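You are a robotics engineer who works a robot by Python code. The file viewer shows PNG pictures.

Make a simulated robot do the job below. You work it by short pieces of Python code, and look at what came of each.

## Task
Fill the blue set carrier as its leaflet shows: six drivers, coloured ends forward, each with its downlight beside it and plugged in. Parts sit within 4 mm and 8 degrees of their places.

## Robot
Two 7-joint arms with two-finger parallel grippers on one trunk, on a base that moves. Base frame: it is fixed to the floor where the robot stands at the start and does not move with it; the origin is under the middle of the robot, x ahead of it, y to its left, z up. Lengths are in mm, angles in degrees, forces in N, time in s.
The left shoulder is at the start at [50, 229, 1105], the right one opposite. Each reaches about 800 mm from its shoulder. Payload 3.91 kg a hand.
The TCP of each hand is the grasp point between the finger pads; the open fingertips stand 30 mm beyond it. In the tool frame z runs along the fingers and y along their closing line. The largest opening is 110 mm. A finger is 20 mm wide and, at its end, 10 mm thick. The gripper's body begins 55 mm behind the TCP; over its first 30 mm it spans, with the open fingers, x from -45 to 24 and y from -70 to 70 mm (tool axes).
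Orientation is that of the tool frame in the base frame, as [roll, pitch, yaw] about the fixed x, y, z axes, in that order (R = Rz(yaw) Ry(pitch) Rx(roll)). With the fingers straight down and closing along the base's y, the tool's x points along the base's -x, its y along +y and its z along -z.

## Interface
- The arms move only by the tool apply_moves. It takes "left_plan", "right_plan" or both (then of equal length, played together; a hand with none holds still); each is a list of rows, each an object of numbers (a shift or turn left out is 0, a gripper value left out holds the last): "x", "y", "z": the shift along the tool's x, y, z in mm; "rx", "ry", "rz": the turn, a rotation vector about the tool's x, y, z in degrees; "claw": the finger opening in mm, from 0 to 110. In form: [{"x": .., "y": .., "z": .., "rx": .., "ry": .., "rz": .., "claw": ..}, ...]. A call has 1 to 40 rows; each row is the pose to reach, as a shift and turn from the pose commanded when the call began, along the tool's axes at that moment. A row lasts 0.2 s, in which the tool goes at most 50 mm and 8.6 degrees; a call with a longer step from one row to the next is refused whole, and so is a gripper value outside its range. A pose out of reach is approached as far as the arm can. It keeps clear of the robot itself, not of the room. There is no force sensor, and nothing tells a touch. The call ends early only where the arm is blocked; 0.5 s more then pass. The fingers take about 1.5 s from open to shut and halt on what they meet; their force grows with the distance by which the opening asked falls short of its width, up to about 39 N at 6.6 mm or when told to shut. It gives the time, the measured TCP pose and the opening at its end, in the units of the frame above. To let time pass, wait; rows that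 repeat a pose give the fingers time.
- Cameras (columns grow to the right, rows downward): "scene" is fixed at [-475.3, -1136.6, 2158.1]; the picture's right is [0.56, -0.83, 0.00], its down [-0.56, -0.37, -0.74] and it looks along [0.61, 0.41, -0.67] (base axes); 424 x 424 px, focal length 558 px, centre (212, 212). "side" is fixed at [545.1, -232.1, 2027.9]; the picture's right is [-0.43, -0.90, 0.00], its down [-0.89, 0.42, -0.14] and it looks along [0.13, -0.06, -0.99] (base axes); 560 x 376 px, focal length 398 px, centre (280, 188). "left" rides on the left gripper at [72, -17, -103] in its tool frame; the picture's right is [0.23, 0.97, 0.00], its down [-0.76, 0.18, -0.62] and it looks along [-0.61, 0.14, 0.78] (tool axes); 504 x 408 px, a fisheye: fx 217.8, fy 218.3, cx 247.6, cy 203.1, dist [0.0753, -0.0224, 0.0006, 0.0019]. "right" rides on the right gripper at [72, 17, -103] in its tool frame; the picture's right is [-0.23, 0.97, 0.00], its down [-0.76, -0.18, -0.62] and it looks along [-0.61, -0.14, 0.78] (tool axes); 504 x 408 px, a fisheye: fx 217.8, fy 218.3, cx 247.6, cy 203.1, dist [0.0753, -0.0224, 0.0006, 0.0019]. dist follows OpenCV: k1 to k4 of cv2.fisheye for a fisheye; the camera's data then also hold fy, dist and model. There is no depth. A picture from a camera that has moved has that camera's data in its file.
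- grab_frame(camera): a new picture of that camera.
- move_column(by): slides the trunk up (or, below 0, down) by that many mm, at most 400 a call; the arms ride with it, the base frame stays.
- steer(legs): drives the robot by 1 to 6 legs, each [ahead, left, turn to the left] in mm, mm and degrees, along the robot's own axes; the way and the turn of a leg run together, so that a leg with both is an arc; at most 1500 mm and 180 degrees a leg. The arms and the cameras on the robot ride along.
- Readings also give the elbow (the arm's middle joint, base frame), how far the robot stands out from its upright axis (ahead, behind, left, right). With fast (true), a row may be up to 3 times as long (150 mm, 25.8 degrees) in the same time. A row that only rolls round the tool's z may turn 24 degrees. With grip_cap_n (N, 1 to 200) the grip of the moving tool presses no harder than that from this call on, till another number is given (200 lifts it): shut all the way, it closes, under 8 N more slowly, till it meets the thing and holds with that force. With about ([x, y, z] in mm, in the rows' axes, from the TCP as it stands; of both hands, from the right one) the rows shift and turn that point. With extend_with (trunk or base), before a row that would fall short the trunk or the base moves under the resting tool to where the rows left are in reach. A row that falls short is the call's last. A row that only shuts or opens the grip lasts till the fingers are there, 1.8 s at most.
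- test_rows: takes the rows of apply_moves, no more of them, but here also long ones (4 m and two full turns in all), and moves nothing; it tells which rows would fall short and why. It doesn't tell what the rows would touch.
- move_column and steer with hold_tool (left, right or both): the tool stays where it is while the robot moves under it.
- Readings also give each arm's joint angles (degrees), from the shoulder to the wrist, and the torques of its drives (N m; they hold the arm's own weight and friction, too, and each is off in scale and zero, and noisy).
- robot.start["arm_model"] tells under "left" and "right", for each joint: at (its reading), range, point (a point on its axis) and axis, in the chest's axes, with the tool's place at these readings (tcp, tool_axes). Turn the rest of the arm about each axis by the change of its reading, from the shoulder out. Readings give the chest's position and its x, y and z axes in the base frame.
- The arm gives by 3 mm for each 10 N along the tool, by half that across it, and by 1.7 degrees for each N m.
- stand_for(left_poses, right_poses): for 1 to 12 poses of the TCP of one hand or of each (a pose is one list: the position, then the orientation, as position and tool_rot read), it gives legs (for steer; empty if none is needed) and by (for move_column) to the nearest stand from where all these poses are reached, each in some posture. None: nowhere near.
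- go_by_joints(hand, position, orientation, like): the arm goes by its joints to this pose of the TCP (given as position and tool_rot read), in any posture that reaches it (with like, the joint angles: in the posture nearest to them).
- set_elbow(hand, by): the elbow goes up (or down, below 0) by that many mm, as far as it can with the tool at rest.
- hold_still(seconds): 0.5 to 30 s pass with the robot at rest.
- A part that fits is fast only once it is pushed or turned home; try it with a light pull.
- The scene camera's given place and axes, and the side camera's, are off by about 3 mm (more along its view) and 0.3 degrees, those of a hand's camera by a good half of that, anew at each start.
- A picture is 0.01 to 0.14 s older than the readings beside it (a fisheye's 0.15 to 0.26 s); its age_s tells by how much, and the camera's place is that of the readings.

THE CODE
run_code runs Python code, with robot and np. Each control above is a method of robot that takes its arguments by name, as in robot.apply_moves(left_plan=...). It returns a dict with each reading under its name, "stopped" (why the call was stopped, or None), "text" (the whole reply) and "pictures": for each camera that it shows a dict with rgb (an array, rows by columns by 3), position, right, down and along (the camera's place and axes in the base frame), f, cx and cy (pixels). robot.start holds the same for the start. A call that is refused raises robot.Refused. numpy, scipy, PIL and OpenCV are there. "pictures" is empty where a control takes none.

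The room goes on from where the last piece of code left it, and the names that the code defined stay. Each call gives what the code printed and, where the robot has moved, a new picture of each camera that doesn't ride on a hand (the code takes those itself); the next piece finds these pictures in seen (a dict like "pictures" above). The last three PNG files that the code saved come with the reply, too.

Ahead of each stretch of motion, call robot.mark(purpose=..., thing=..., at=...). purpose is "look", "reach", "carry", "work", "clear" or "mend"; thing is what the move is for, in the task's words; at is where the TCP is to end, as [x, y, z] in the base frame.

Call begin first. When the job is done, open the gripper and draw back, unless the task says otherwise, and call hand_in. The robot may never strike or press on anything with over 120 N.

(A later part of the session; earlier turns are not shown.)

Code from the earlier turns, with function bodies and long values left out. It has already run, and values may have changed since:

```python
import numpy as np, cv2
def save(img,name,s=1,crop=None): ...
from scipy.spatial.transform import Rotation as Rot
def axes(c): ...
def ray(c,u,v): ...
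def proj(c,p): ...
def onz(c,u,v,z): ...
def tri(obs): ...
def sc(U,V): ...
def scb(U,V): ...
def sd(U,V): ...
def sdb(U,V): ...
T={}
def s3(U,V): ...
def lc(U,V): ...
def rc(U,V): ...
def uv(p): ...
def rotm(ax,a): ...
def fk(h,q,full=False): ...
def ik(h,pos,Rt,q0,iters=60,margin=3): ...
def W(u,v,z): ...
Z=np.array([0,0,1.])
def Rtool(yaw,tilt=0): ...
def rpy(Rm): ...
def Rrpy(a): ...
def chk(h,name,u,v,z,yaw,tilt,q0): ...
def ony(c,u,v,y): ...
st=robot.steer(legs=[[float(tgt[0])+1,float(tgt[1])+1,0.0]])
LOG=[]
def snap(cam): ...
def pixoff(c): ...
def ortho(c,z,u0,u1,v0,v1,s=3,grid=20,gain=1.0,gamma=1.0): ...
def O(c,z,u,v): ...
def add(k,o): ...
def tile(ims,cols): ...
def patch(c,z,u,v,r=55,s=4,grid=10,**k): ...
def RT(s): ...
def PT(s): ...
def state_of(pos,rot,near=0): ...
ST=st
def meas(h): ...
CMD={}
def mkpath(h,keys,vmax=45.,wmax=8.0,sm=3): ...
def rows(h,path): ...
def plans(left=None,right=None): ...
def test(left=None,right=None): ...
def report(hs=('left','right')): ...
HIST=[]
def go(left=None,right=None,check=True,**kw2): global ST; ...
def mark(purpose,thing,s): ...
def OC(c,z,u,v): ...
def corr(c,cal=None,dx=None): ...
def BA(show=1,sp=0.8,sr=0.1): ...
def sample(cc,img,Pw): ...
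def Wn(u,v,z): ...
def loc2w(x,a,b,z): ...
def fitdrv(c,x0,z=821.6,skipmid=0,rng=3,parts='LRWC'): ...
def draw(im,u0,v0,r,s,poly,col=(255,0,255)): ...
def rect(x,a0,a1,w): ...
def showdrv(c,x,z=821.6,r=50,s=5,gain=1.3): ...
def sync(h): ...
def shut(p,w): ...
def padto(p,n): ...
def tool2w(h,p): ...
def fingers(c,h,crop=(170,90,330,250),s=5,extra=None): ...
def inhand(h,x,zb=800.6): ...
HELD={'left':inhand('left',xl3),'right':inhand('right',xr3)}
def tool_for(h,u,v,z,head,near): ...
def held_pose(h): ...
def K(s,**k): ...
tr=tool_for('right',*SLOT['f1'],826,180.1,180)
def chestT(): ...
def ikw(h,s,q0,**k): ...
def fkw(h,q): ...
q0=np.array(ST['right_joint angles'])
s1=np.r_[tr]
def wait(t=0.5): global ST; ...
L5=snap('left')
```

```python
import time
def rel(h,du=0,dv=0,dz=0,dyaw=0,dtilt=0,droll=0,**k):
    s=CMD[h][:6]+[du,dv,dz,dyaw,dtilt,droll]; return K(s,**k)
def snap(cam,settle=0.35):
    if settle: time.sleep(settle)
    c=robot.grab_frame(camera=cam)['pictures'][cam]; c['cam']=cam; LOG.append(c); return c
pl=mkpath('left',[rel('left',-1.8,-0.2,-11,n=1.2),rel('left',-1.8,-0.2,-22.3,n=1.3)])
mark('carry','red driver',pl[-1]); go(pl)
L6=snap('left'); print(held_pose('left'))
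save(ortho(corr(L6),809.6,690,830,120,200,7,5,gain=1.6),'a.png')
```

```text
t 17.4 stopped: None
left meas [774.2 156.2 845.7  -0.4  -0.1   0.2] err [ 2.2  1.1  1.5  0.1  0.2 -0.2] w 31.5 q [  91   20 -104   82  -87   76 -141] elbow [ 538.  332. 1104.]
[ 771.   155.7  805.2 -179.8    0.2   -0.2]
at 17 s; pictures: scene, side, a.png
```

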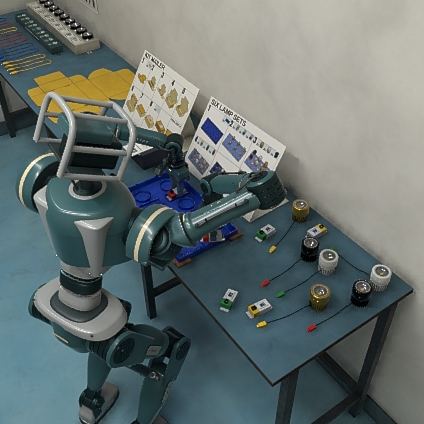

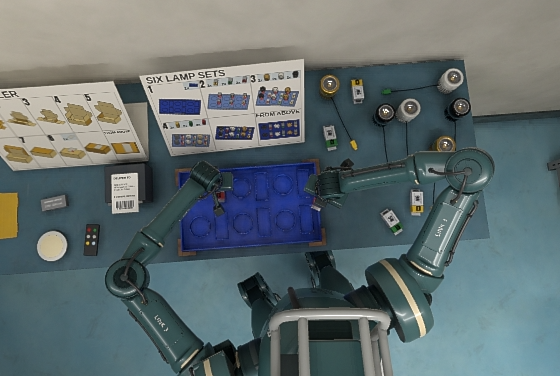

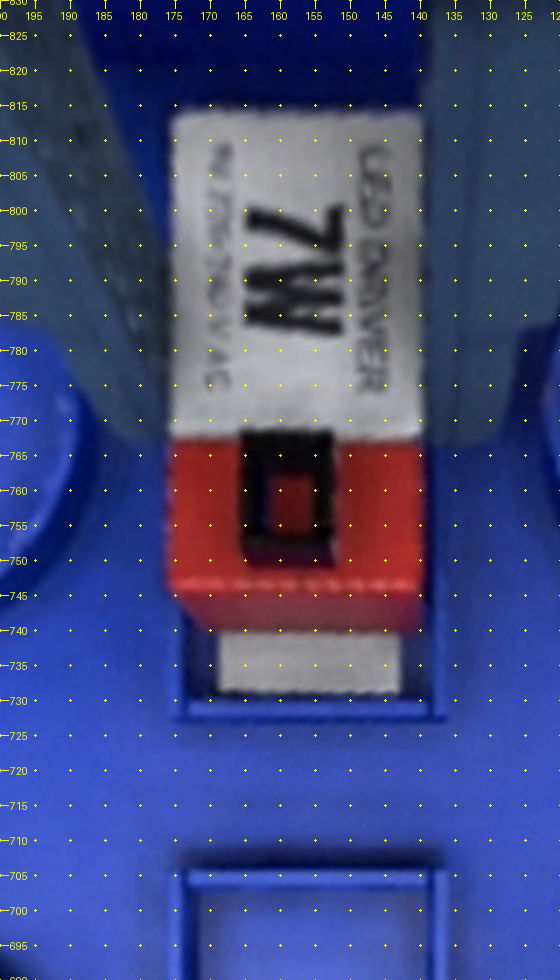

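```python
def opn(h,w):
    s=CMD[h].copy(); s[6]=w; return s[None]
def then(h,p0,keys,**k):
    old=CMD[h].copy(); CMD[h]=p0[-1].copy()
    try: p=mkpath(h,keys,**k)
    finally: CMD[h]=old
    return np.vstack([p0,p])
pl=then('left',opn('left',44),[dict(z=900,sp=35),dict(u=660,v=410,z=1010,yaw=30,tilt=0,roll=0)])
pr=mkpath('right',[dict(z=965,yaw=160,n=len(pl)-2)])
mark('clear','red driver',pl[-1]); go(pl,pr)
def goj(h,s,like):
    global ST
    ST=robot.go_by_joints(hand=h,position=[float(x) for x in PT(s)],orientation=[float(x) for x in rpy(RT(s))],like=[float(x) for x in like])
    HIST.append(ST); CMD[h][:6]=s[:6]; print('t',ST['time'],'stopped',ST['stopped']); report([h])
s1=np.r_[tr]; s1[2]=950
q1,e=ikw('right',s1,[92,-6,-92,81,92,-90,-75]); print(q1,e)
L7=snap('left',0)
save(ortho(corr(L7),809.6,580,850,0,300,3,20,gain=1.4),'a.png')
mark('carry','red driver',s1)
goj('right',s1,q1)
```

```text
t 20.1 stopped: None
left meas [ 661.6  410.9 1008.9   30.3   -0.     0.2] err [ 1.6  0.9 -1.1  0.3 -0.   0.2] w 43.7 q [ 110   58 -101   88  -79   96 -142] elbow [ 365.  434. 1164.]
right meas [ 721.  -148.6  966.6  159.6    0.3    0.3] err [ 1.   1.4  1.6 -0.4  0.1  0.3] w 31.7 q [-42 134  47 128 113 -68 -73] elbow [ 685. -431. 1262.]
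[ 94.8  -4.8 -88.5  80.7  94.6 -91.8 -73.4] 0.009824647050544711
Traceback (most recent call last):
  File "code29", line 21, in <module>
    goj('right',s1,q1)
    ~~~^^^^^^^^^^^^^^^
  File "code29", line 14, in goj
    ST=robot.go_by_joints(hand=h,position=[float(x) for x in PT(s)],orientation=[float(x) for x in rpy(RT(s))],like=[float(x) for x in like])
Refused: it found no way there; nothing moved
at 20 s; pictures: scene, side, a.png
```

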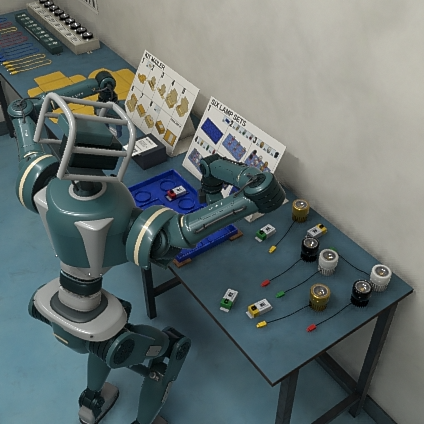

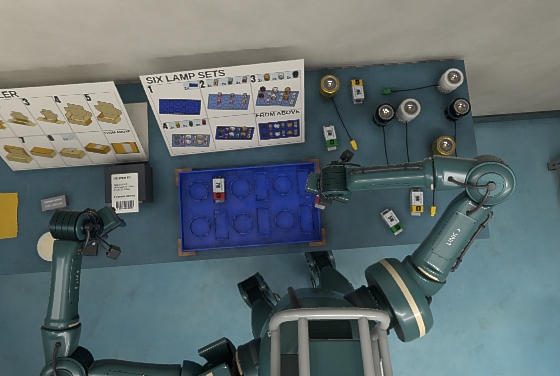

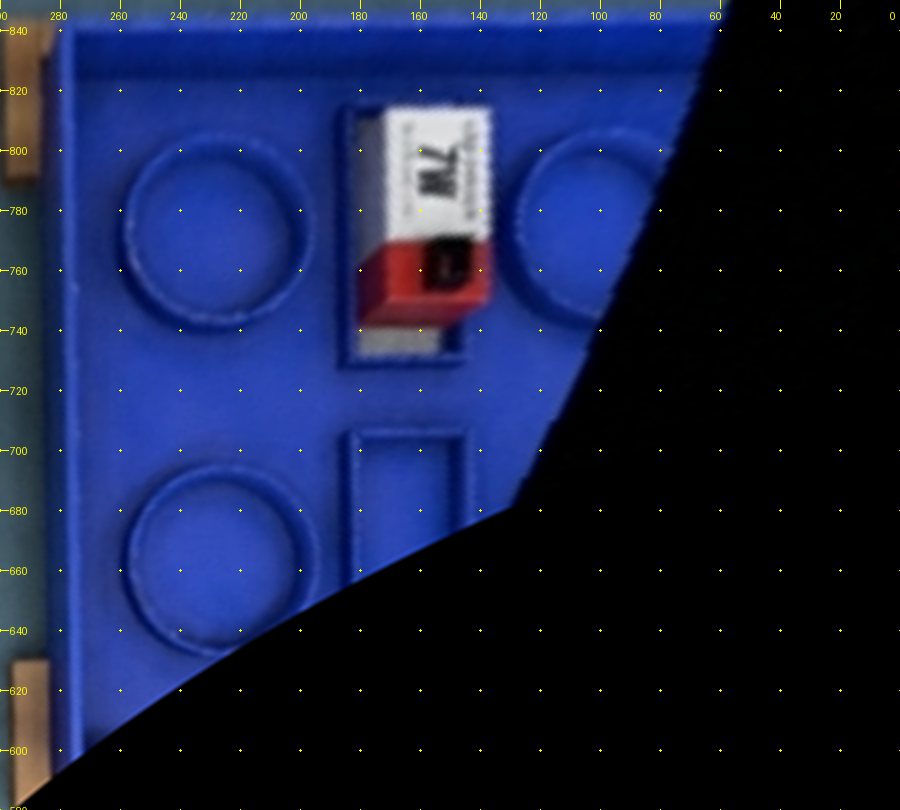

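```python
q0=np.array(ST['right_joint angles']); p0=meas('right')[:3]
def jpath(h,q0,q1,n=13):
    Ps=np.array([fkw(h,q0+(q1-q0)*t)[0] for t in np.linspace(0,1,n)])
    a,b=Ps[0,:3],Ps[-1,:3]; d=b-a
    tt=np.clip(((Ps[:,:3]-a)@d)/max(d@d,1e-6),0,1)
    dev=np.linalg.norm(Ps[:,:3]-a-tt[:,None]*d,axis=1).max()
    return dev,min(a[2],b[2])-Ps[:,2].min(),np.abs(Ps[:,4:6]).max(),Ps[:,0].max()
for (u,v,z) in [(660,155,950),(660,155,900),(680,50,950),(700,-50,950),(720,-150,965),(760,-100,950),(740,0,930)]:
    s1=np.array([u,v,z,180,0,0.])
    for seed in ([60,10,-60,100,70,-100,-80],[90,10,-90,100,90,-90,-75],[110,10,-110,100,105,-70,-75],[130,10,-130,100,115,-60,-75]):
        q1,e=ikw('right',s1,seed)
        print((u,v,z),q1.round(),'%.1f'%e,np.round(jpath('right',q0,q1)))
```

```text
(660, 155, 950) [  75.   -9.  -67.   81.   70. -112.  -76.] 0.0 [211. 101.  35. 835.]
(660, 155, 950) [ 94.  -5. -87.  81.  93. -93. -73.] 0.0 [185.  56.  43. 835.]
(660, 155, 950) [ 109.   -6. -105.   81.  112.  -77.  -76.] 0.0 [163.  21.  52. 832.]
(660, 155, 950) [ 120.  -10. -116.   81.  127.  -67.  -82.] 0.0 [152.   0.  58. 826.]
(660, 155, 900) [  70.   -8.  -70.   81.   66. -108.  -77.] 0.0 [216.  88.  33. 831.]
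(660, 155, 900) [ 89.  -5. -91.  81.  89. -89. -73.] 0.0 [188.  39.  42. 831.]
(660, 155, 900) [ 105.   -7. -109.   81.  108.  -73.  -75.] 0.0 [164.   0.  52. 828.]
(660, 155, 900) [ 115.  -12. -120.   81.  123.  -63.  -80.] 0.0 [152.   0.  59. 823.]
(680, 50, 950) [  75.   11.  -68.  104.   80. -112.  -71.] 0.0 [175.  61.  28. 797.]
(680, 50, 950) [ 93.  15. -87. 104.  94. -93. -70.] 0.0 [158.  30.  33. 799.]
(680, 50, 950) [ 113.   13. -107.  104.  110.  -74.  -74.] 0.0 [140.   0.  41. 798.]
(680, 50, 950) [ 126.    7. -121.  104.  123.  -61.  -81.] 0.0 [130.   0.  47. 795.]
(700, -50, 950) [  73.   30.  -64.  119.   85. -112.  -73.] 0.0 [159.  37.  19. 776.]
(700, -50, 950) [ 93.  34. -86. 119.  95. -94. -74.] 0.0 [149.  17.  24. 777.]
(700, -50, 950) [ 117.   31. -112.  119.  107.  -73.  -77.] 0.0 [133.   0.  31. 778.]
(700, -50, 950) [ 132.   24. -128.  119.  119.  -59.  -84.] 0.0 [122.   0.  37. 776.]
(720, -150, 965) [  70.   50.  -56.  129.   91. -112.  -83.] 0.0 [159.  22.  11. 764.]
(720, -150, 965) [ 95.  55. -84. 129.  98. -96. -85.] 0.0 [153.  15.  14. 766.]
(720, -150, 965) [ 123.   52. -116.  129.  106.  -79.  -88.] 0.0 [146.   8.  21. 768.]
(720, -150, 965) [ 141.   43. -137.  129.  115.  -64.  -94.] 0.0 [131.   7.  29. 766.]
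(760, -100, 950) [  71.   40.  -60.  116.   84. -112.  -88.] 0.0 [177.  30.  13. 786.]
(760, -100, 950) [ 93.  45. -87. 116.  95. -94. -88.] 0.0 [164.  19.  18. 786.]
(760, -100, 950) [ 117.   42. -115.  116.  106.  -76.  -91.] 0.0 [153.  10.  24. 784.]
(760, -100, 950) [ 132.   34. -134.  116.  116.  -63.  -97.] 0.0 [136.  10.  32. 781.]
(740, 0, 930) [  70.   22.  -64.  105.   76. -112.  -83.] 0.0 [187.  48.  20. 802.]
(740, 0, 930) [ 92.  26. -89. 105.  92. -92. -80.] 0.0 [168.  23.  27. 802.]
(740, 0, 930) [ 111.   23. -112.  105.  106.  -73.  -83.] 0.0 [149.   1.  35. 799.]
(740, 0, 930) [ 124.   16. -127.  105.  119.  -60.  -89.] 0.0 [136.   2.  42. 795.]
at 20 s; pictures: none, as the robot has not moved
```

```python
s1=np.r_[tr]; s1[2]=930
q1,e=ikw('right',s1,[110,10,-110,100,105,-70,-75]); print(q1,e,jpath('right',q0,q1))
mark('carry','red driver',s1)
goj('right',s1,q1)
tr=tool_for('right',661.8,155,815,180.1,180)
pr=mkpath('right',[K(tr,n=2.5)])
mark('carry','red driver',pr[-1]); go(None,pr)
R5=snap('right'); print(held_pose('right'))
save(ortho(corr(R5),809.6,600,830,50,290,5,10,gain=1.8),'a.png')
```

```text
[ 107.4   -6.8 -106.3   81.   110.7  -75.4  -76.3] 0.0037710513119045014 (np.float64(162.78064767780162), np.float64(12.624629248749784), np.float64(51.8968614861712), np.float64(830.5399309403938))
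Traceback (most recent call last):
  File "code31", line 5, in <module>
    goj('right',s1,q1)
    ~~~^^^^^^^^^^^^^^^
  File "code29", line 14, in goj
    ST=robot.go_by_joints(hand=h,position=[float(x) for x in PT(s)],orientation=[float(x) for x in rpy(RT(s))],like=[float(x) for x in like])
Refused: it found no way there; nothing moved
at 20 s; pictures: scene, side
```

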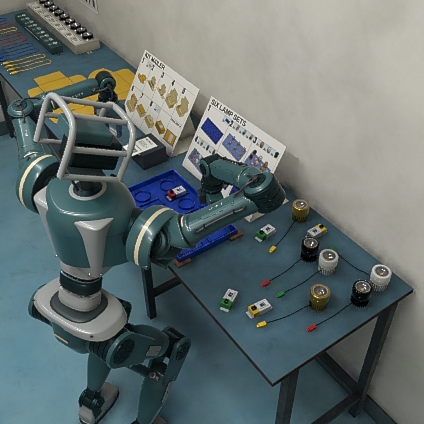

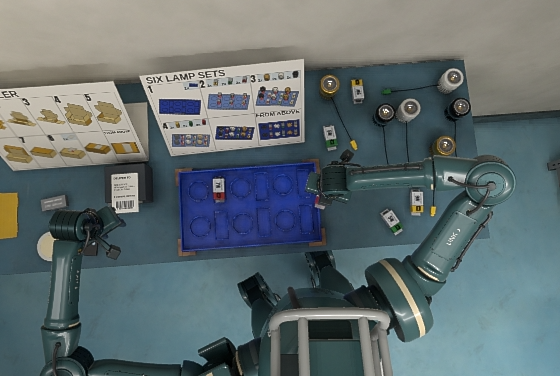

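```python
done=False
for (u,v,z),seed in [((680,50,940),[105,14,-100,104,104,-80,-72]),((700,-20,945),[105,25,-100,112,102,-80,-75]),((700,-50,950),[100,33,-95,119,100,-85,-75]),((715,-110,960),[105,45,-97,125,102,-85,-80]),((720,-150,965),[100,55,-90,129,100,-92,-85])]:
    s1=np.array([u,v,z,175,0,0.]); q1,e=ikw('right',s1,seed)
    mark('carry','red driver',s1)
    try:
        goj('right',s1,q1); done=True; print('accepted',s1,q1); break
    except robot.Refused as ex: print((u,v,z),ex)
```

```text
(680, 50, 940) it found no way there; nothing moved
(700, -20, 945) it found no way there; nothing moved
(700, -50, 950) it found no way there; nothing moved
(715, -110, 960) it found no way there; nothing moved
(720, -150, 965) it found no way there; nothing moved
at 20 s; pictures: scene, side
```

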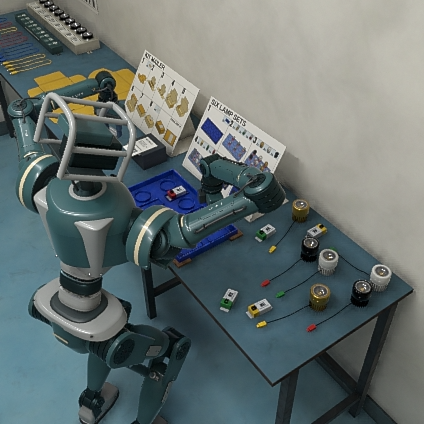

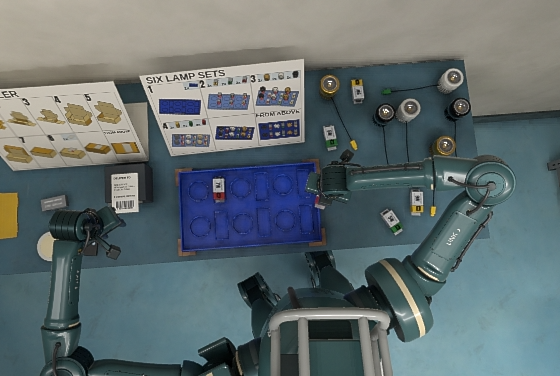

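```python
def tq(h,keys):
    p=mkpath(h,keys,vmax=48)
    if len(p)>40: p=p[np.round(np.linspace(0,len(p)-1,40)).astype(int)]
    return robot.test_rows(**{h+'_plan':rows(h,p)})['text']
for via in [(720,-250,965),(700,-300,965),(690,-350,965),(690,-400,965),(690,-450,965),(700,-300,900),(700,-350,900),(700,-400,900),(720,-450,900),(780,-450,950),(800,-500,950)]:
    print(via,tq('right',[dict(u=via[0],v=via[1],z=via[2],yaw=170,n=0),dict(n=2),K(tr,z=900)])[:150])
```

```text
(720, -250, 965) right hand would fall short: row 10, 11, 12, 13, 14, 15 (row 10: joint 1, 2 at its end (1 is at the shoulder); short by 32.0 mm and 1.0 degrees; anoth
(700, -300, 965) right hand would fall short: row 12, 13, 14, 15, 16, 17 (row 12: joint 1, 2 at its end (1 is at the shoulder); short by 32.0 mm and 1.0 degrees; anoth
(690, -350, 965) right hand would fall short: row 14, 15, 16, 17, 18, 19 (row 14: joint 1, 2 at its end (1 is at the shoulder); short by 33.0 mm and 1.0 degrees; anoth
(690, -400, 965) right hand would fall short: row 16, 17, 18, 19, 20, 21 (row 16: joint 1, 2 at its end (1 is at the shoulder); short by 30.0 mm and 1.0 degrees; anoth
(690, -450, 965) right hand would fall short: row 18, 19, 20, 21, 22, 23 (row 18: joint 1, 2 at its end (1 is at the shoulder); short by 30.0 mm and 1.0 degrees; anoth
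(700, -300, 900) every row is in reach
(700, -350, 900) right hand would fall short: row 14, 15, 16, 17, 18, 19 (row 14: joint 1, 2 at its end (1 is at the shoulder); short by 39.0 mm and 1.0 degrees; anoth
(700, -400, 900) every row is in reach
(720, -450, 900) every row is in reach
(780, -450, 950) right hand would fall short: row 19, 20, 21, 22, 23, 24 (row 19: joint 1, 2 at its end (1 is at the shoulder); short by 34.0 mm and 1.0 degrees; anoth
(800, -500, 950) right hand would fall short: row 21, 22, 23, 24, 25, 26 (row 21: joint 1, 2 at its end (1 is at the shoulder); short by 36.0 mm and 1.0 degrees; anoth
at 20 s; pictures: scene, side
```

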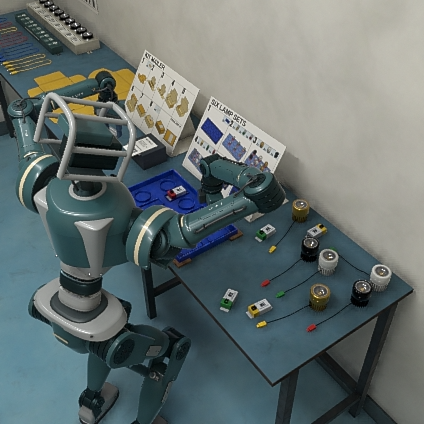

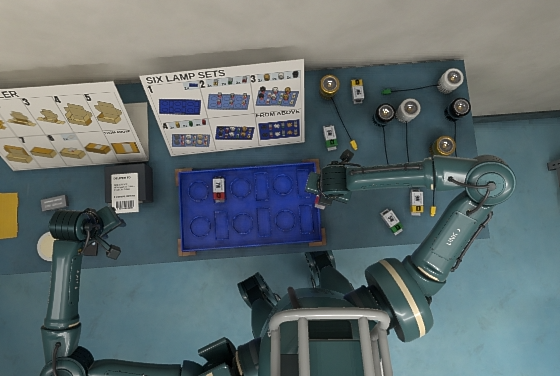

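```python
tr=tool_for('right',661.8,155,815,180.1,180)
res={}
for u in (690,710,730):
  for z in (890,905):
    line=[]
    for v in (-220,-250,-280,-310,-340):
        keys=[dict(u=u,v=v,z=z,yaw=168),dict(n=1),K(tr,z=893,v=140),K(tr,n=1.5)]
        t=tq('right',keys); line.append('ok' if t.startswith('every') else '--')
    print(u,z,line)
```

```text
690 890 ['--', '--', '--', 'ok', 'ok']
690 905 ['--', '--', '--', '--', '--']
710 890 ['--', '--', '--', 'ok', 'ok']
710 905 ['--', '--', '--', '--', 'ok']
730 890 ['--', '--', '--', '--', 'ok']
730 905 ['--', '--', '--', '--', 'ok']
at 20 s; pictures: scene, side
```

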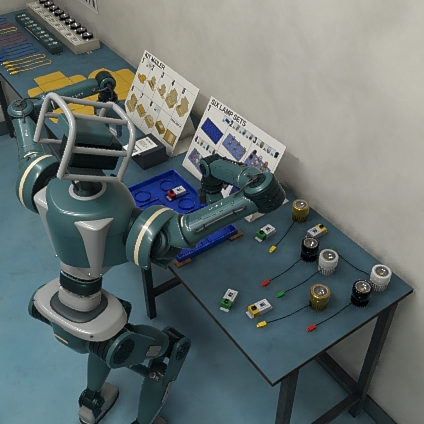

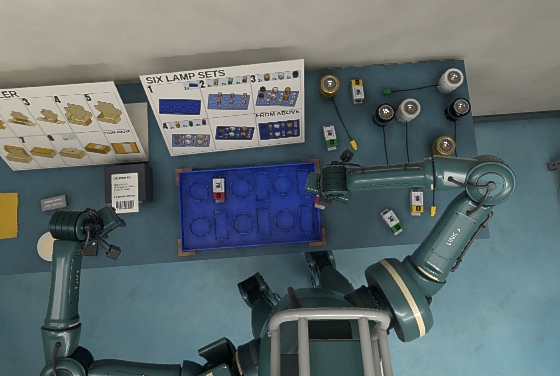

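```python
tr=tool_for('right',661.8,155,818,180.1,180)
pr=mkpath('right',[dict(u=705,v=-335,z=890,yaw=168),dict(n=1),K(tr,z=893,v=140),K(tr,n=1.5)],vmax=48)
mark('carry','red driver',pr[-1]); go(None,pr)
R5=snap('right'); print(held_pose('right'))
save(ortho(corr(R5),809.6,600,830,50,290,5,10,gain=1.8),'a.png')
```

```text
t 25.3 stopped: None
right meas [662.8 158.3 861.  180.3  -0.    0.1] err [ 1.1  2.2  0.8  0.1 -0.1  0.1] w 31.7 q [ 76  -5 -84  80  74 -94 -76] elbow [ 721. -138. 1032.]
[ 662.9  157.3  818.8 -179.8    0.1   -0.1]
at 25 s; pictures: scene, side, a.png
```

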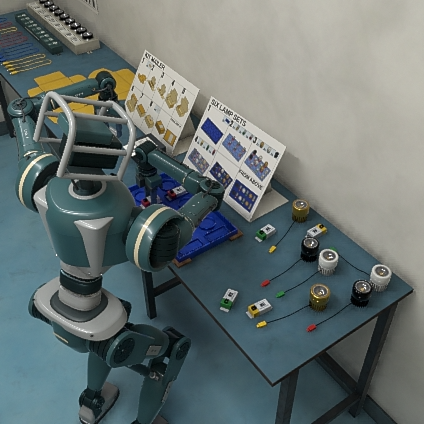

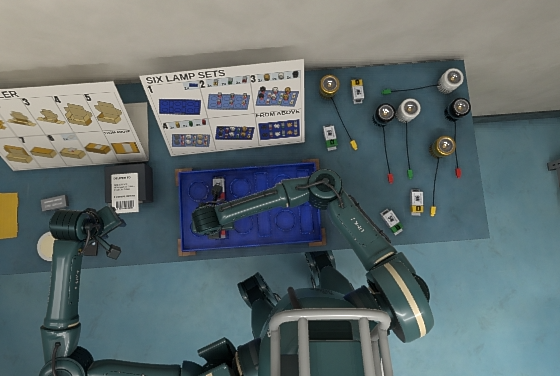

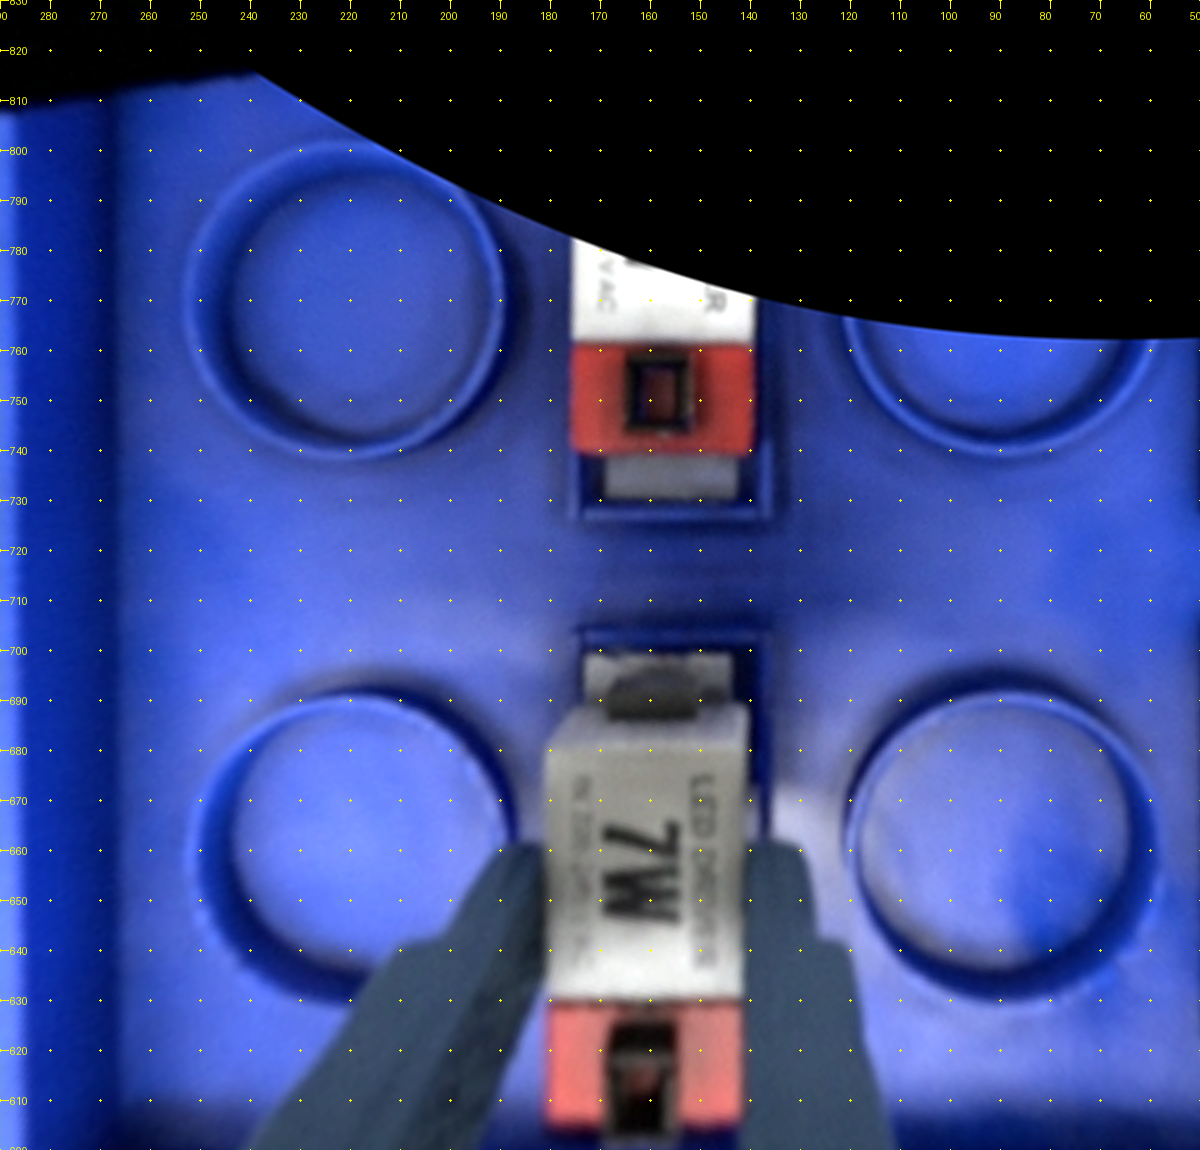

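```python
pr=mkpath('right',[rel('right',-1.8,-1.8,-4,n=1.0),rel('right',-1.8,-1.8,-15.3,n=1.2)])
mark('carry','red driver',pr[-1]); go(None,pr)
R6=snap('right'); print(held_pose('right'))
save(ortho(corr(R6),809.6,620,770,120,195,5,5,gain=1.8),'a.png')
```

```text
t 26.5 stopped: None
right meas [661.7 154.3 847.1 180.3   0.1   0.1] err [ 1.8  0.1  2.2  0.1 -0.   0.1] w 31.7 q [ 74  -5 -85  80  73 -93 -76] elbow [ 719. -142. 1022.]
[ 661.8  153.3  804.9 -179.8   -0.    -0.1]
at 27 s; pictures: scene, side, a.png
```

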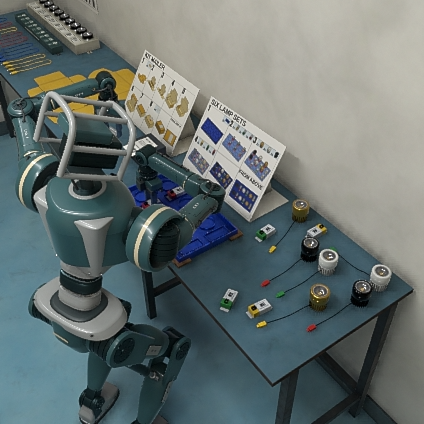

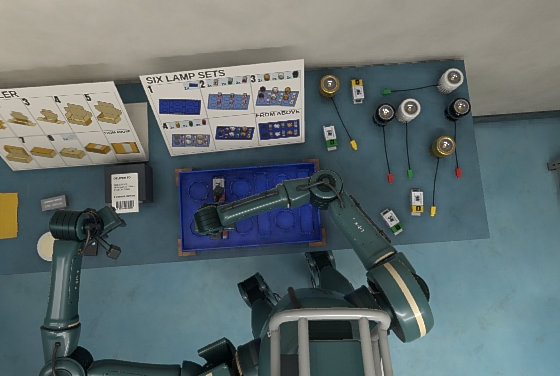

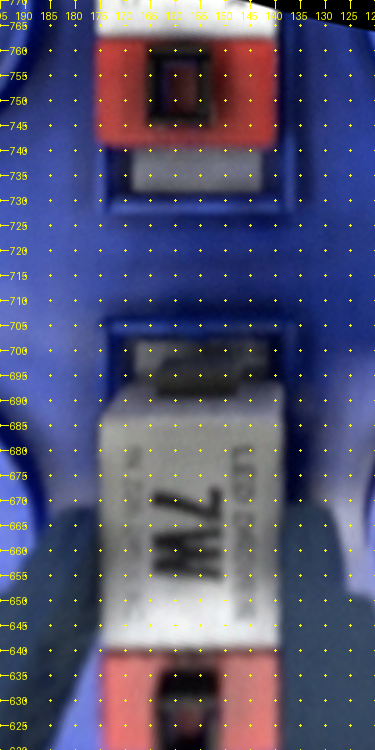

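```python
g1=[911.8,-198.2,185.9]
pr=then('right',opn('right',44),[dict(z=895,sp=35),dict(u=g1[0]-5,v=g1[1]+10,z=895,yaw=g1[2],tilt=0,roll=0,claw=60),dict(u=g1[0],v=g1[1],z=875,n=1)])
mark('reach','green driver',pr[-1]); go(None,pr)
R7=snap('right'); x,sc_=fitdrv(R7,g1,rng=4); print(x,sc_)
save(showdrv(R7,x,s=4),'a.png')
```

```text
t 30.2 stopped: None
right meas [ 914.3 -198.   873.3  185.8    0.2    0.3] err [ 2.5  0.2 -1.7 -0.1  0.2  0.3] w 58.8 q [  74   52  -75   88   80  -92 -130] elbow [ 730. -436. 1053.]
[ 913.  -198.   186.6] 54.2346657256933
at 30 s; pictures: scene, side, a.png
```

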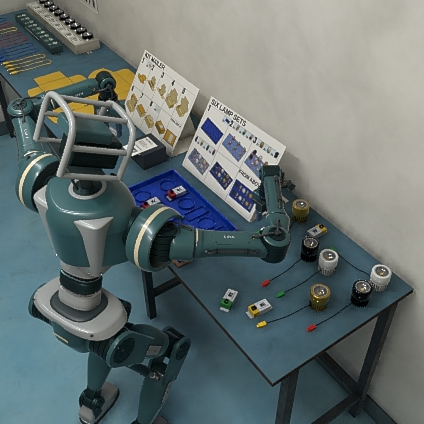

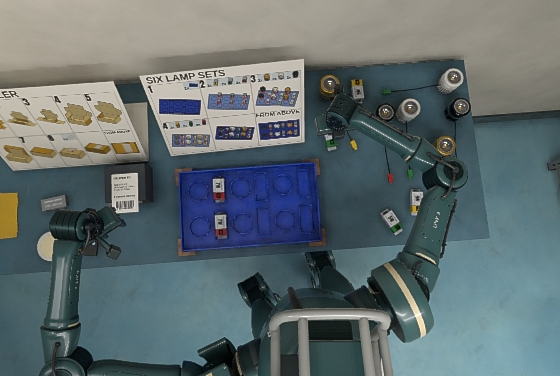

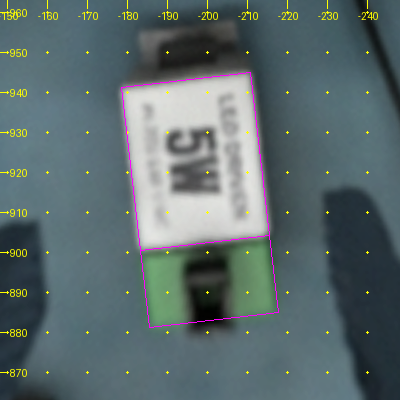

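```python
CMD['right'][:3]+=[1.5,0.7,0.5]; CMD['left'][:3]+=[2.2,0.7,0]
def grasp_drv(x,yaw,name,tilt=0,z=840.5,w=48):
    t=np.radians(tilt); yy=np.radians(yaw); back=-24.5*np.sin(t)
    pr=mkpath('right',[dict(u=x[0]+back*np.cos(yy),v=x[1]+back*np.sin(yy),z=z+18,yaw=yaw,tilt=tilt,roll=0,claw=w+4,n=1.2),dict(z=z,claw=w,n=1.2)])
    mark('reach',name,pr[-1]); go(None,shut(pr,22))
    c=snap('right'); x2,s_=fitdrv(c,x,skipmid=14); print(x2,s_); HELD['right']=inhand('right',x2); print(HELD['right'][0])
    return c,x2
R8,x2=grasp_drv(x,x[2],'green driver')
def view(c,p,half=25,s=8,up=None,gamma=0.8):
    """undistorted close-up centred on base point p"""
    cc=corr(c); o=np.array(cc['position']); a=np.asarray(p,float)-o; D=np.linalg.norm(a); a/=D
    dn=-np.array(cc['down']) if up is None else -np.asarray(up,float)
    dn=dn-a*(dn@a); dn/=np.linalg.norm(dn); rt=np.cross(dn,a)
    g=(np.arange(int(2*half*s))+.5)/s-half
    Pn=np.asarray(p,float)+g[None,:,None]*rt+g[:,None,None]*dn
    px=(proj(cc,Pn)+pixoff(cc)).astype(np.float32)
    im=cv2.remap(c['rgb'],px[...,0],px[...,1],cv2.INTER_CUBIC)
    return np.clip(255*(im/255.)**gamma,0,255).astype(np.uint8)
save(tile([showdrv(R8,x2,s=4),patch(R8,812,881,-270,r=25,s=8,grid=5),patch(R8,800,881,-270,r=25,s=8,grid=5),view(R8,T['plugY1'],up=Z)],4),'a.png')
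```

```text
t 32.2 stopped: None
right meas [ 912.7 -197.1  840.4  186.5   -0.     0.3] err [-0.4  0.9 -0.1 -0.1 -0.   0.3] w 31.7 q [  72   52  -77   87   79  -88 -131] elbow [ 728. -434. 1047.]
[ 913.2 -198.7  186.8] 36.93343318378579
[ 0.3  1.8 39.8]
at 32 s; pictures: scene, side, a.png
```

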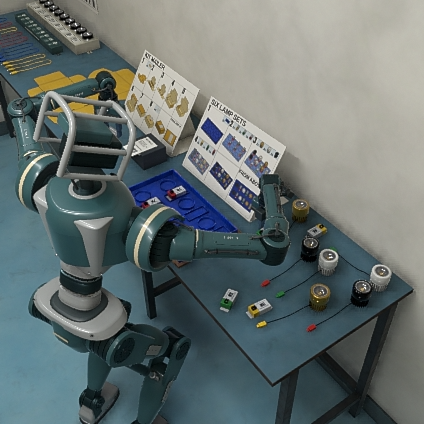

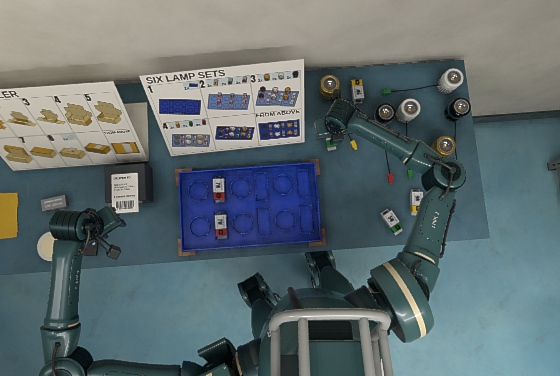

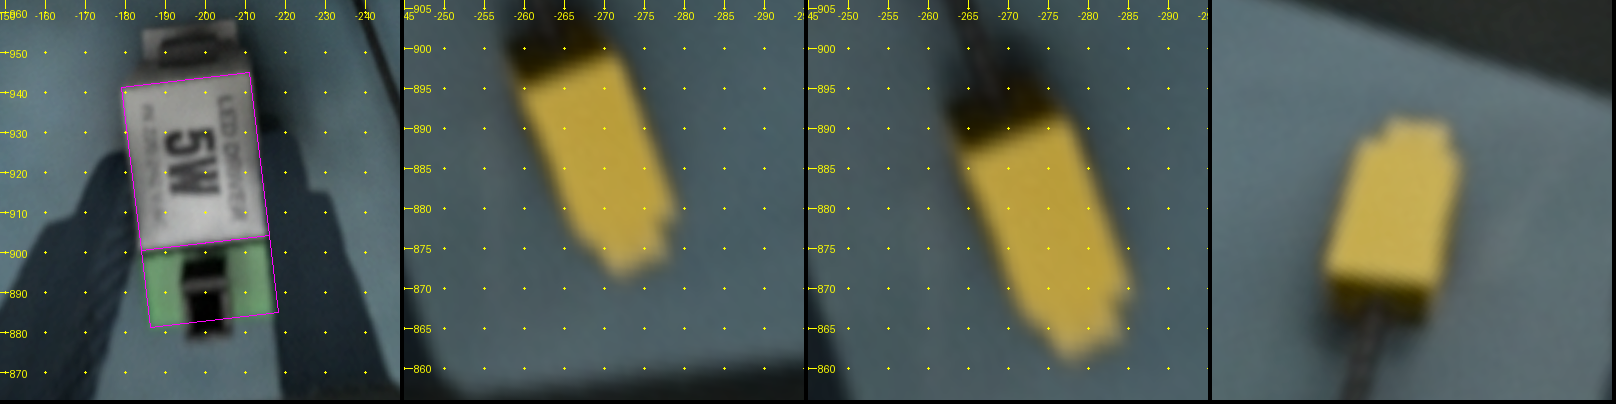

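```python
SLOT={'f1':(661.3,155.3),'f2':(661.5,25.6),'f3':(661.7,-104.2),'b1':(771.2,155.5),'b2':(771.4,25.8),'b3':(771.6,-104)}
def slotview(c,key,yaw,s=6):
    u,v=SLOT[key]; sg=1 if abs(yaw)>90 else -1
    return ortho(corr(c),809.6,u+sg*30-40,u+sg*30+40,v-35,v+35,s,5,gain=1.7)
def carry_drv(key,near,name,zc=890,via=[]):
    t=tool_for('right',*SLOT[key],816,180.1,near)
    pr=mkpath('right',[dict(z=zc,sp=35)]+via+[K(t,z=zc+t[2]-856),K(t,n=1.6)])
    mark('carry',name,pr[-1]); go(None,pr)
    c=snap('right'); print('held',held_pose('right'),'cam',uv(corr(c)['position']))
    save(slotview(c,key,near),'a.png'); return c
R9=carry_drv('b2',180,'green driver')
```

```text
t 34.9 stopped: None
right meas [771.9  27.5 855.6 179.9  -0.1   0.6] err [ 0.8  0.  -0.2  0.1 -0.1  0.3] w 31.7 q [ 74  22 -81  94  76 -94 -88] elbow [ 761. -276. 1031.]
held [ 772.2   26.   815.8 -179.8    0.1   -0.3] cam [844.1   9.6 961.1]
at 35 s; pictures: scene, side, a.png
```

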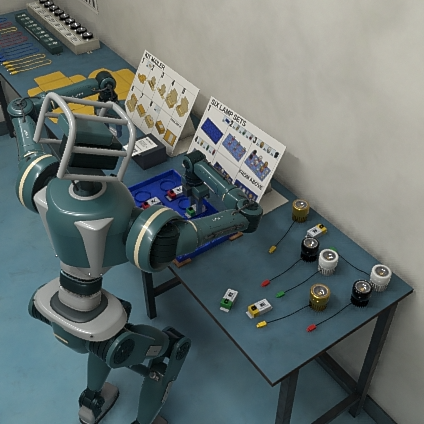

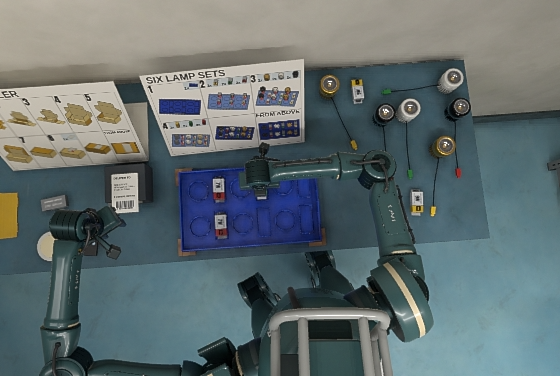

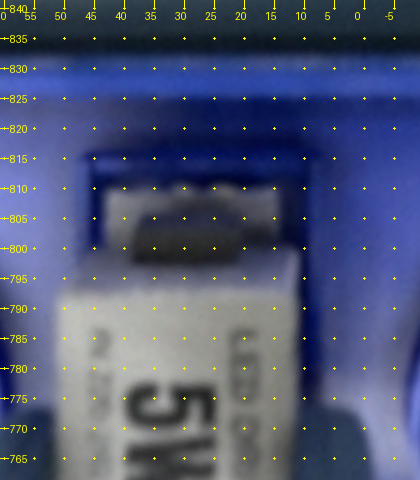

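```python
def lower_drv(du,dv,name):
    hz=held_pose('right')[2]; dz=803.4-hz
    pr=mkpath('right',[rel('right',du,dv,-2,n=0.6),rel('right',du,dv,dz,n=1.2)])
    mark('carry',name,pr[-1]); go(None,pr)
    return snap('right')
R10=lower_drv(0,0,'green driver'); save(slotview(R10,'b2',180),'a.png')
y1=[1057,-297.5,2.0]
pr=then('right',opn('right',44),[dict(z=900,sp=35),dict(u=y1[0]-20,v=y1[1]+5,z=910,yaw=182,tilt=-15,roll=0,claw=58),dict(u=y1[0]-6.3,v=y1[1],z=877,n=1.3)])
test(None,pr)
```

```text
t 36.0 stopped: None
right meas [771.2  26.8 844.  180.   -0.1   0.6] err [ 0.1 -0.7  0.6  0.2 -0.1  0.3] w 31.7 q [ 73  21 -81  93  75 -93 -89] elbow [ 757. -277. 1021.]
test 16 rows: every row is in reach
at 36 s; pictures: scene, side, a.png
```

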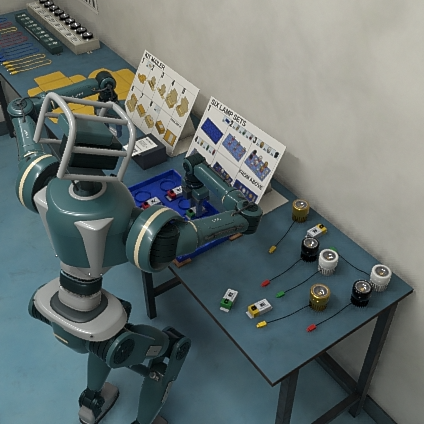

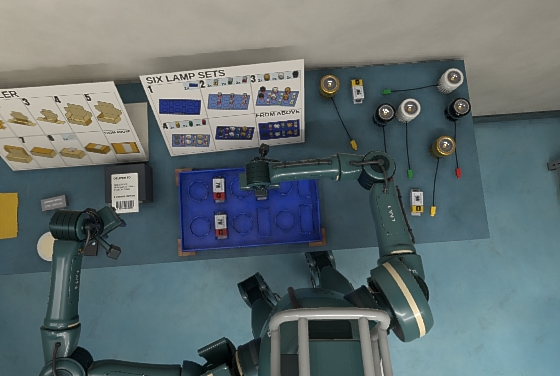

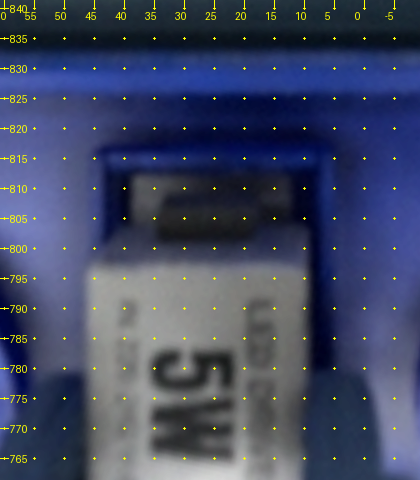

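```python
mark('reach','yellow driver',pr[-1]); go(None,pr)
R11=snap('right'); x,sc_=fitdrv(R11,y1,rng=4); print(x,sc_)
save(tile([showdrv(R11,x,s=4),cv2.resize(R11['rgb'],None,fx=1,fy=1)],2),'a.png')
```

```text
t 40.0 stopped: None
right meas [1050.4 -296.1  876.   181.8  -14.7    0.2] err [-0.3  1.4 -1.  -0.2  0.3  0.2] w 57.7 q [  76   51  -74   61   73  -77 -151] elbow [ 732. -431. 1061.]
[1059.2 -298.7    0.9] 52.87105936091936
at 40 s; pictures: scene, side, a.png
```

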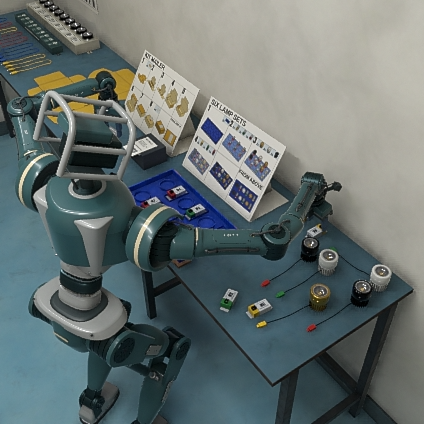

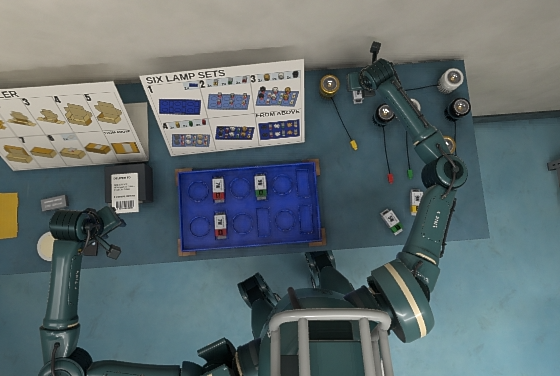

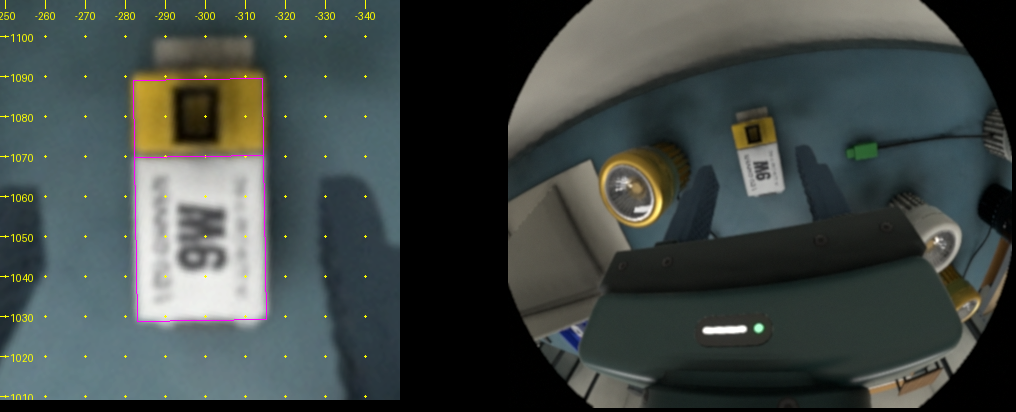

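```python
R12,x2=grasp_drv(x,x[2]+180,'yellow driver',tilt=-15,z=842)
sp=loc2w(x2,21,0,827); su=uv(sp)
save(tile([showdrv(R12,x2,s=4),patch(R12,828,su[0],su[1],r=12.5,s=16,grid=2,gain=2.2),patch(R11,811,1043,-390,r=25,s=8,grid=5,gain=1.5),patch(R12,811,1043,-390,r=25,s=8,grid=5,gain=1.5)],4),'a.png')
print(uv(corr(R11)['position']),uv(corr(R12)['position']))
```

```text
t 41.7 stopped: None
right meas [1051.8 -298.8  841.7  181.   -14.8   -0. ] err [-1.  -0.1 -0.3  0.1  0.2 -0. ] w 31.6 q [  72   50  -74   59   72  -73 -151] elbow [ 733. -427. 1049.]
[1059.9 -299.2    1.7] 41.510891348985766
[-2.7  0.5 41.8]
[1096.  -313.3  997. ] [1098.1 -315.5  962. ]
at 42 s; pictures: scene, side, a.png
```

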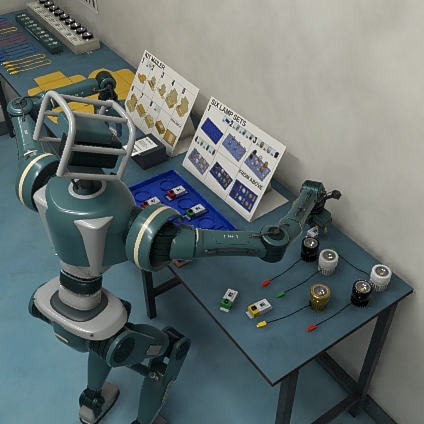

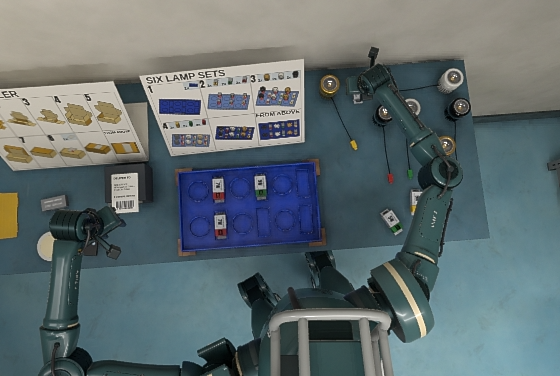

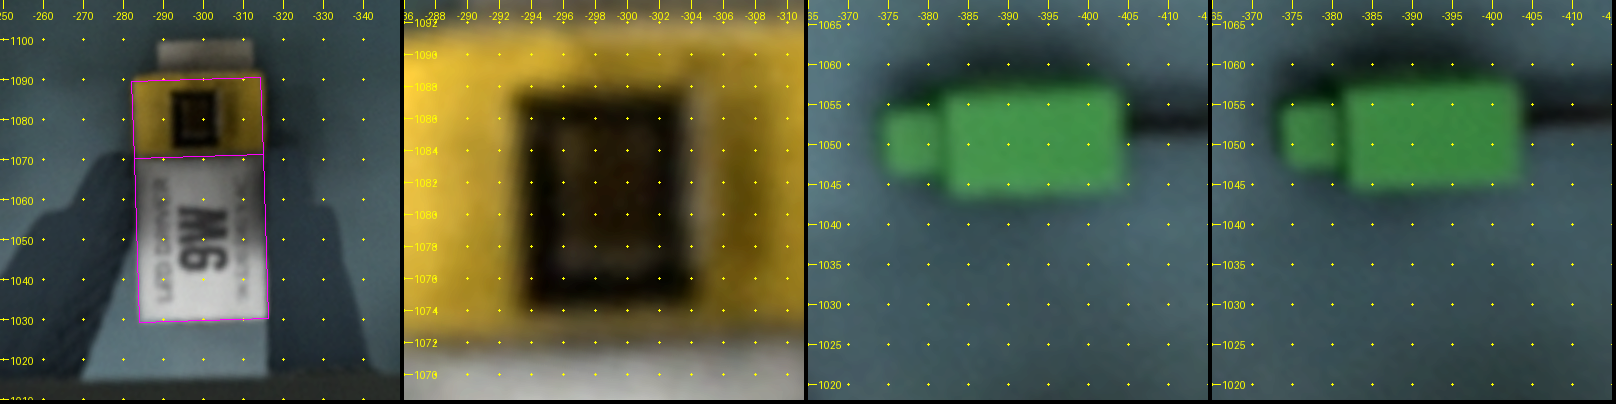

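```python
t=tool_for('right',*SLOT['b3'],816,180.1,0)
pr=mkpath('right',[dict(z=915,u=1045,sp=35),dict(u=950,v=-255,z=930,yaw=120),K(t,z=895,yaw=t[3]+6),K(t,n=1.6)])
mark('carry','yellow driver',pr[-1]); go(None,pr)
R13=snap('right'); print('held',held_pose('right'),'cam',uv(corr(R13)['position'])); save(slotview(R13,'b3',0),'a.png')
```

```text
NOT MOVED: right hand would fall short: row 27, 28 (row 27: joint 7 at its end (1 is at the shoulder); short by 4.0 mm and 101.0 degrees; another posture of the arm reaches the last pose; with extend_with the robot looks for a place from which the rows are in reach)
Traceback (most recent call last):
  File "code43", line 4, in <module>
    mark('carry','yellow driver',pr[-1]); go(None,pr)
                                          ~~^^^^^^^^^
  File "code16", line 57, in go
    if t.strip()!='every row is in reach': print('NOT MOVED:',t); raise RuntimeError('test failed')
                                                                  ^^^^^^^^^^^^^^^^^^^^^^^^^^^^^^^^^
RuntimeError: test failed
at 42 s; pictures: scene, side
```

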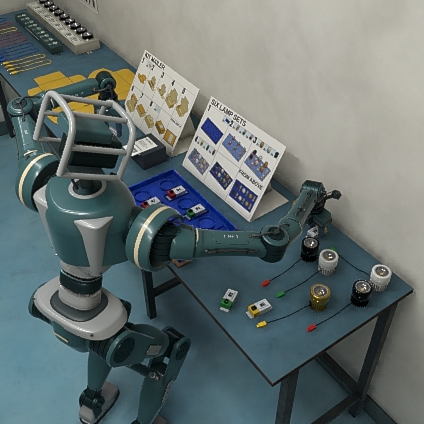

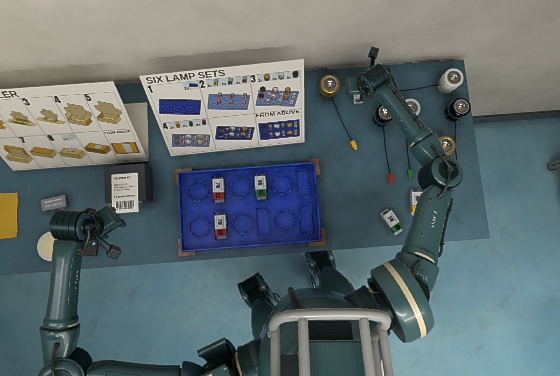

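```python
def rows(h,path):
    p0=PT(CMD[h]); R0_=RT(CMD[h]); out=[]; prev=np.zeros(3)
    for s in path:
        d=R0_.T@(PT(s)-p0); r=Rot.from_matrix(R0_.T@RT(s)).as_rotvec(degrees=True); n=np.linalg.norm(r)
        if n>1:
            r=min((r,r-360*r/n),key=lambda a:np.linalg.norm(a-prev))
        prev=r
        out.append(dict(x=float(d[0]),y=float(d[1]),z=float(d[2]),rx=float(r[0]),ry=float(r[1]),rz=float(r[2]),claw=float(np.clip(s[6],0,110))))
    return out
mark('carry','yellow driver',pr[-1]); go(None,pr)
R13=snap('right'); print('held',held_pose('right'),'cam',uv(corr(R13)['position'])); save(slotview(R13,'b3',0),'a.png')
```

```text
t 47.8 stopped: None
right meas [ 779.7 -105.3  856.6   -0.2  -14.8   -0.4] err [-0.  -0.7 -0.5  0.4 -0.  -0.4] w 31.6 q [ 78  45 -86 102  96 -90  78] elbow [ 749. -399. 1058.]
held [ 771.6 -104.5  815.5 -179.6    0.    -0.4] cam [734.9 -87.7 979.2]
at 48 s; pictures: scene, side, a.png
```

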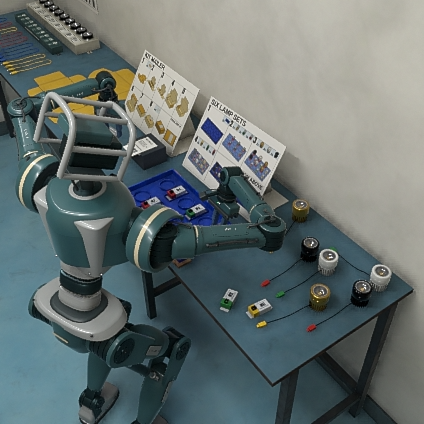

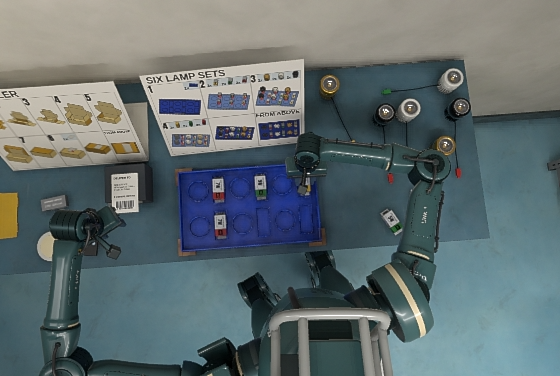

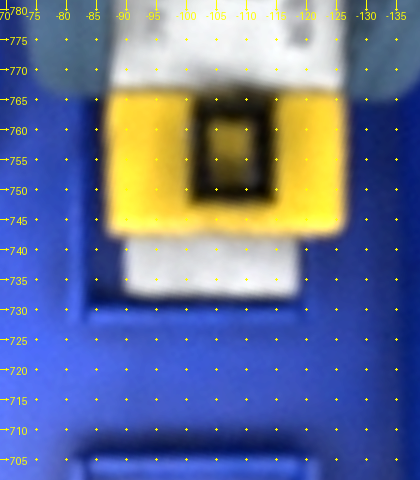

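```python
R14=lower_drv(0.2,1.7,'yellow driver'); print(held_pose('right')); save(slotview(R14,'b3',0),'a.png')
```

```text
t 48.8 stopped: None
right meas [ 778.8 -104.3  845.9   -0.2  -14.8   -0.4] err [-1.1 -1.5  0.9  0.4 -0.  -0.4] w 31.6 q [ 77  44 -87 101  94 -89  78] elbow [ 748. -392. 1053.]
[ 770.7 -103.5  804.8 -179.6    0.    -0.4]
at 49 s; pictures: scene, side, a.png
```

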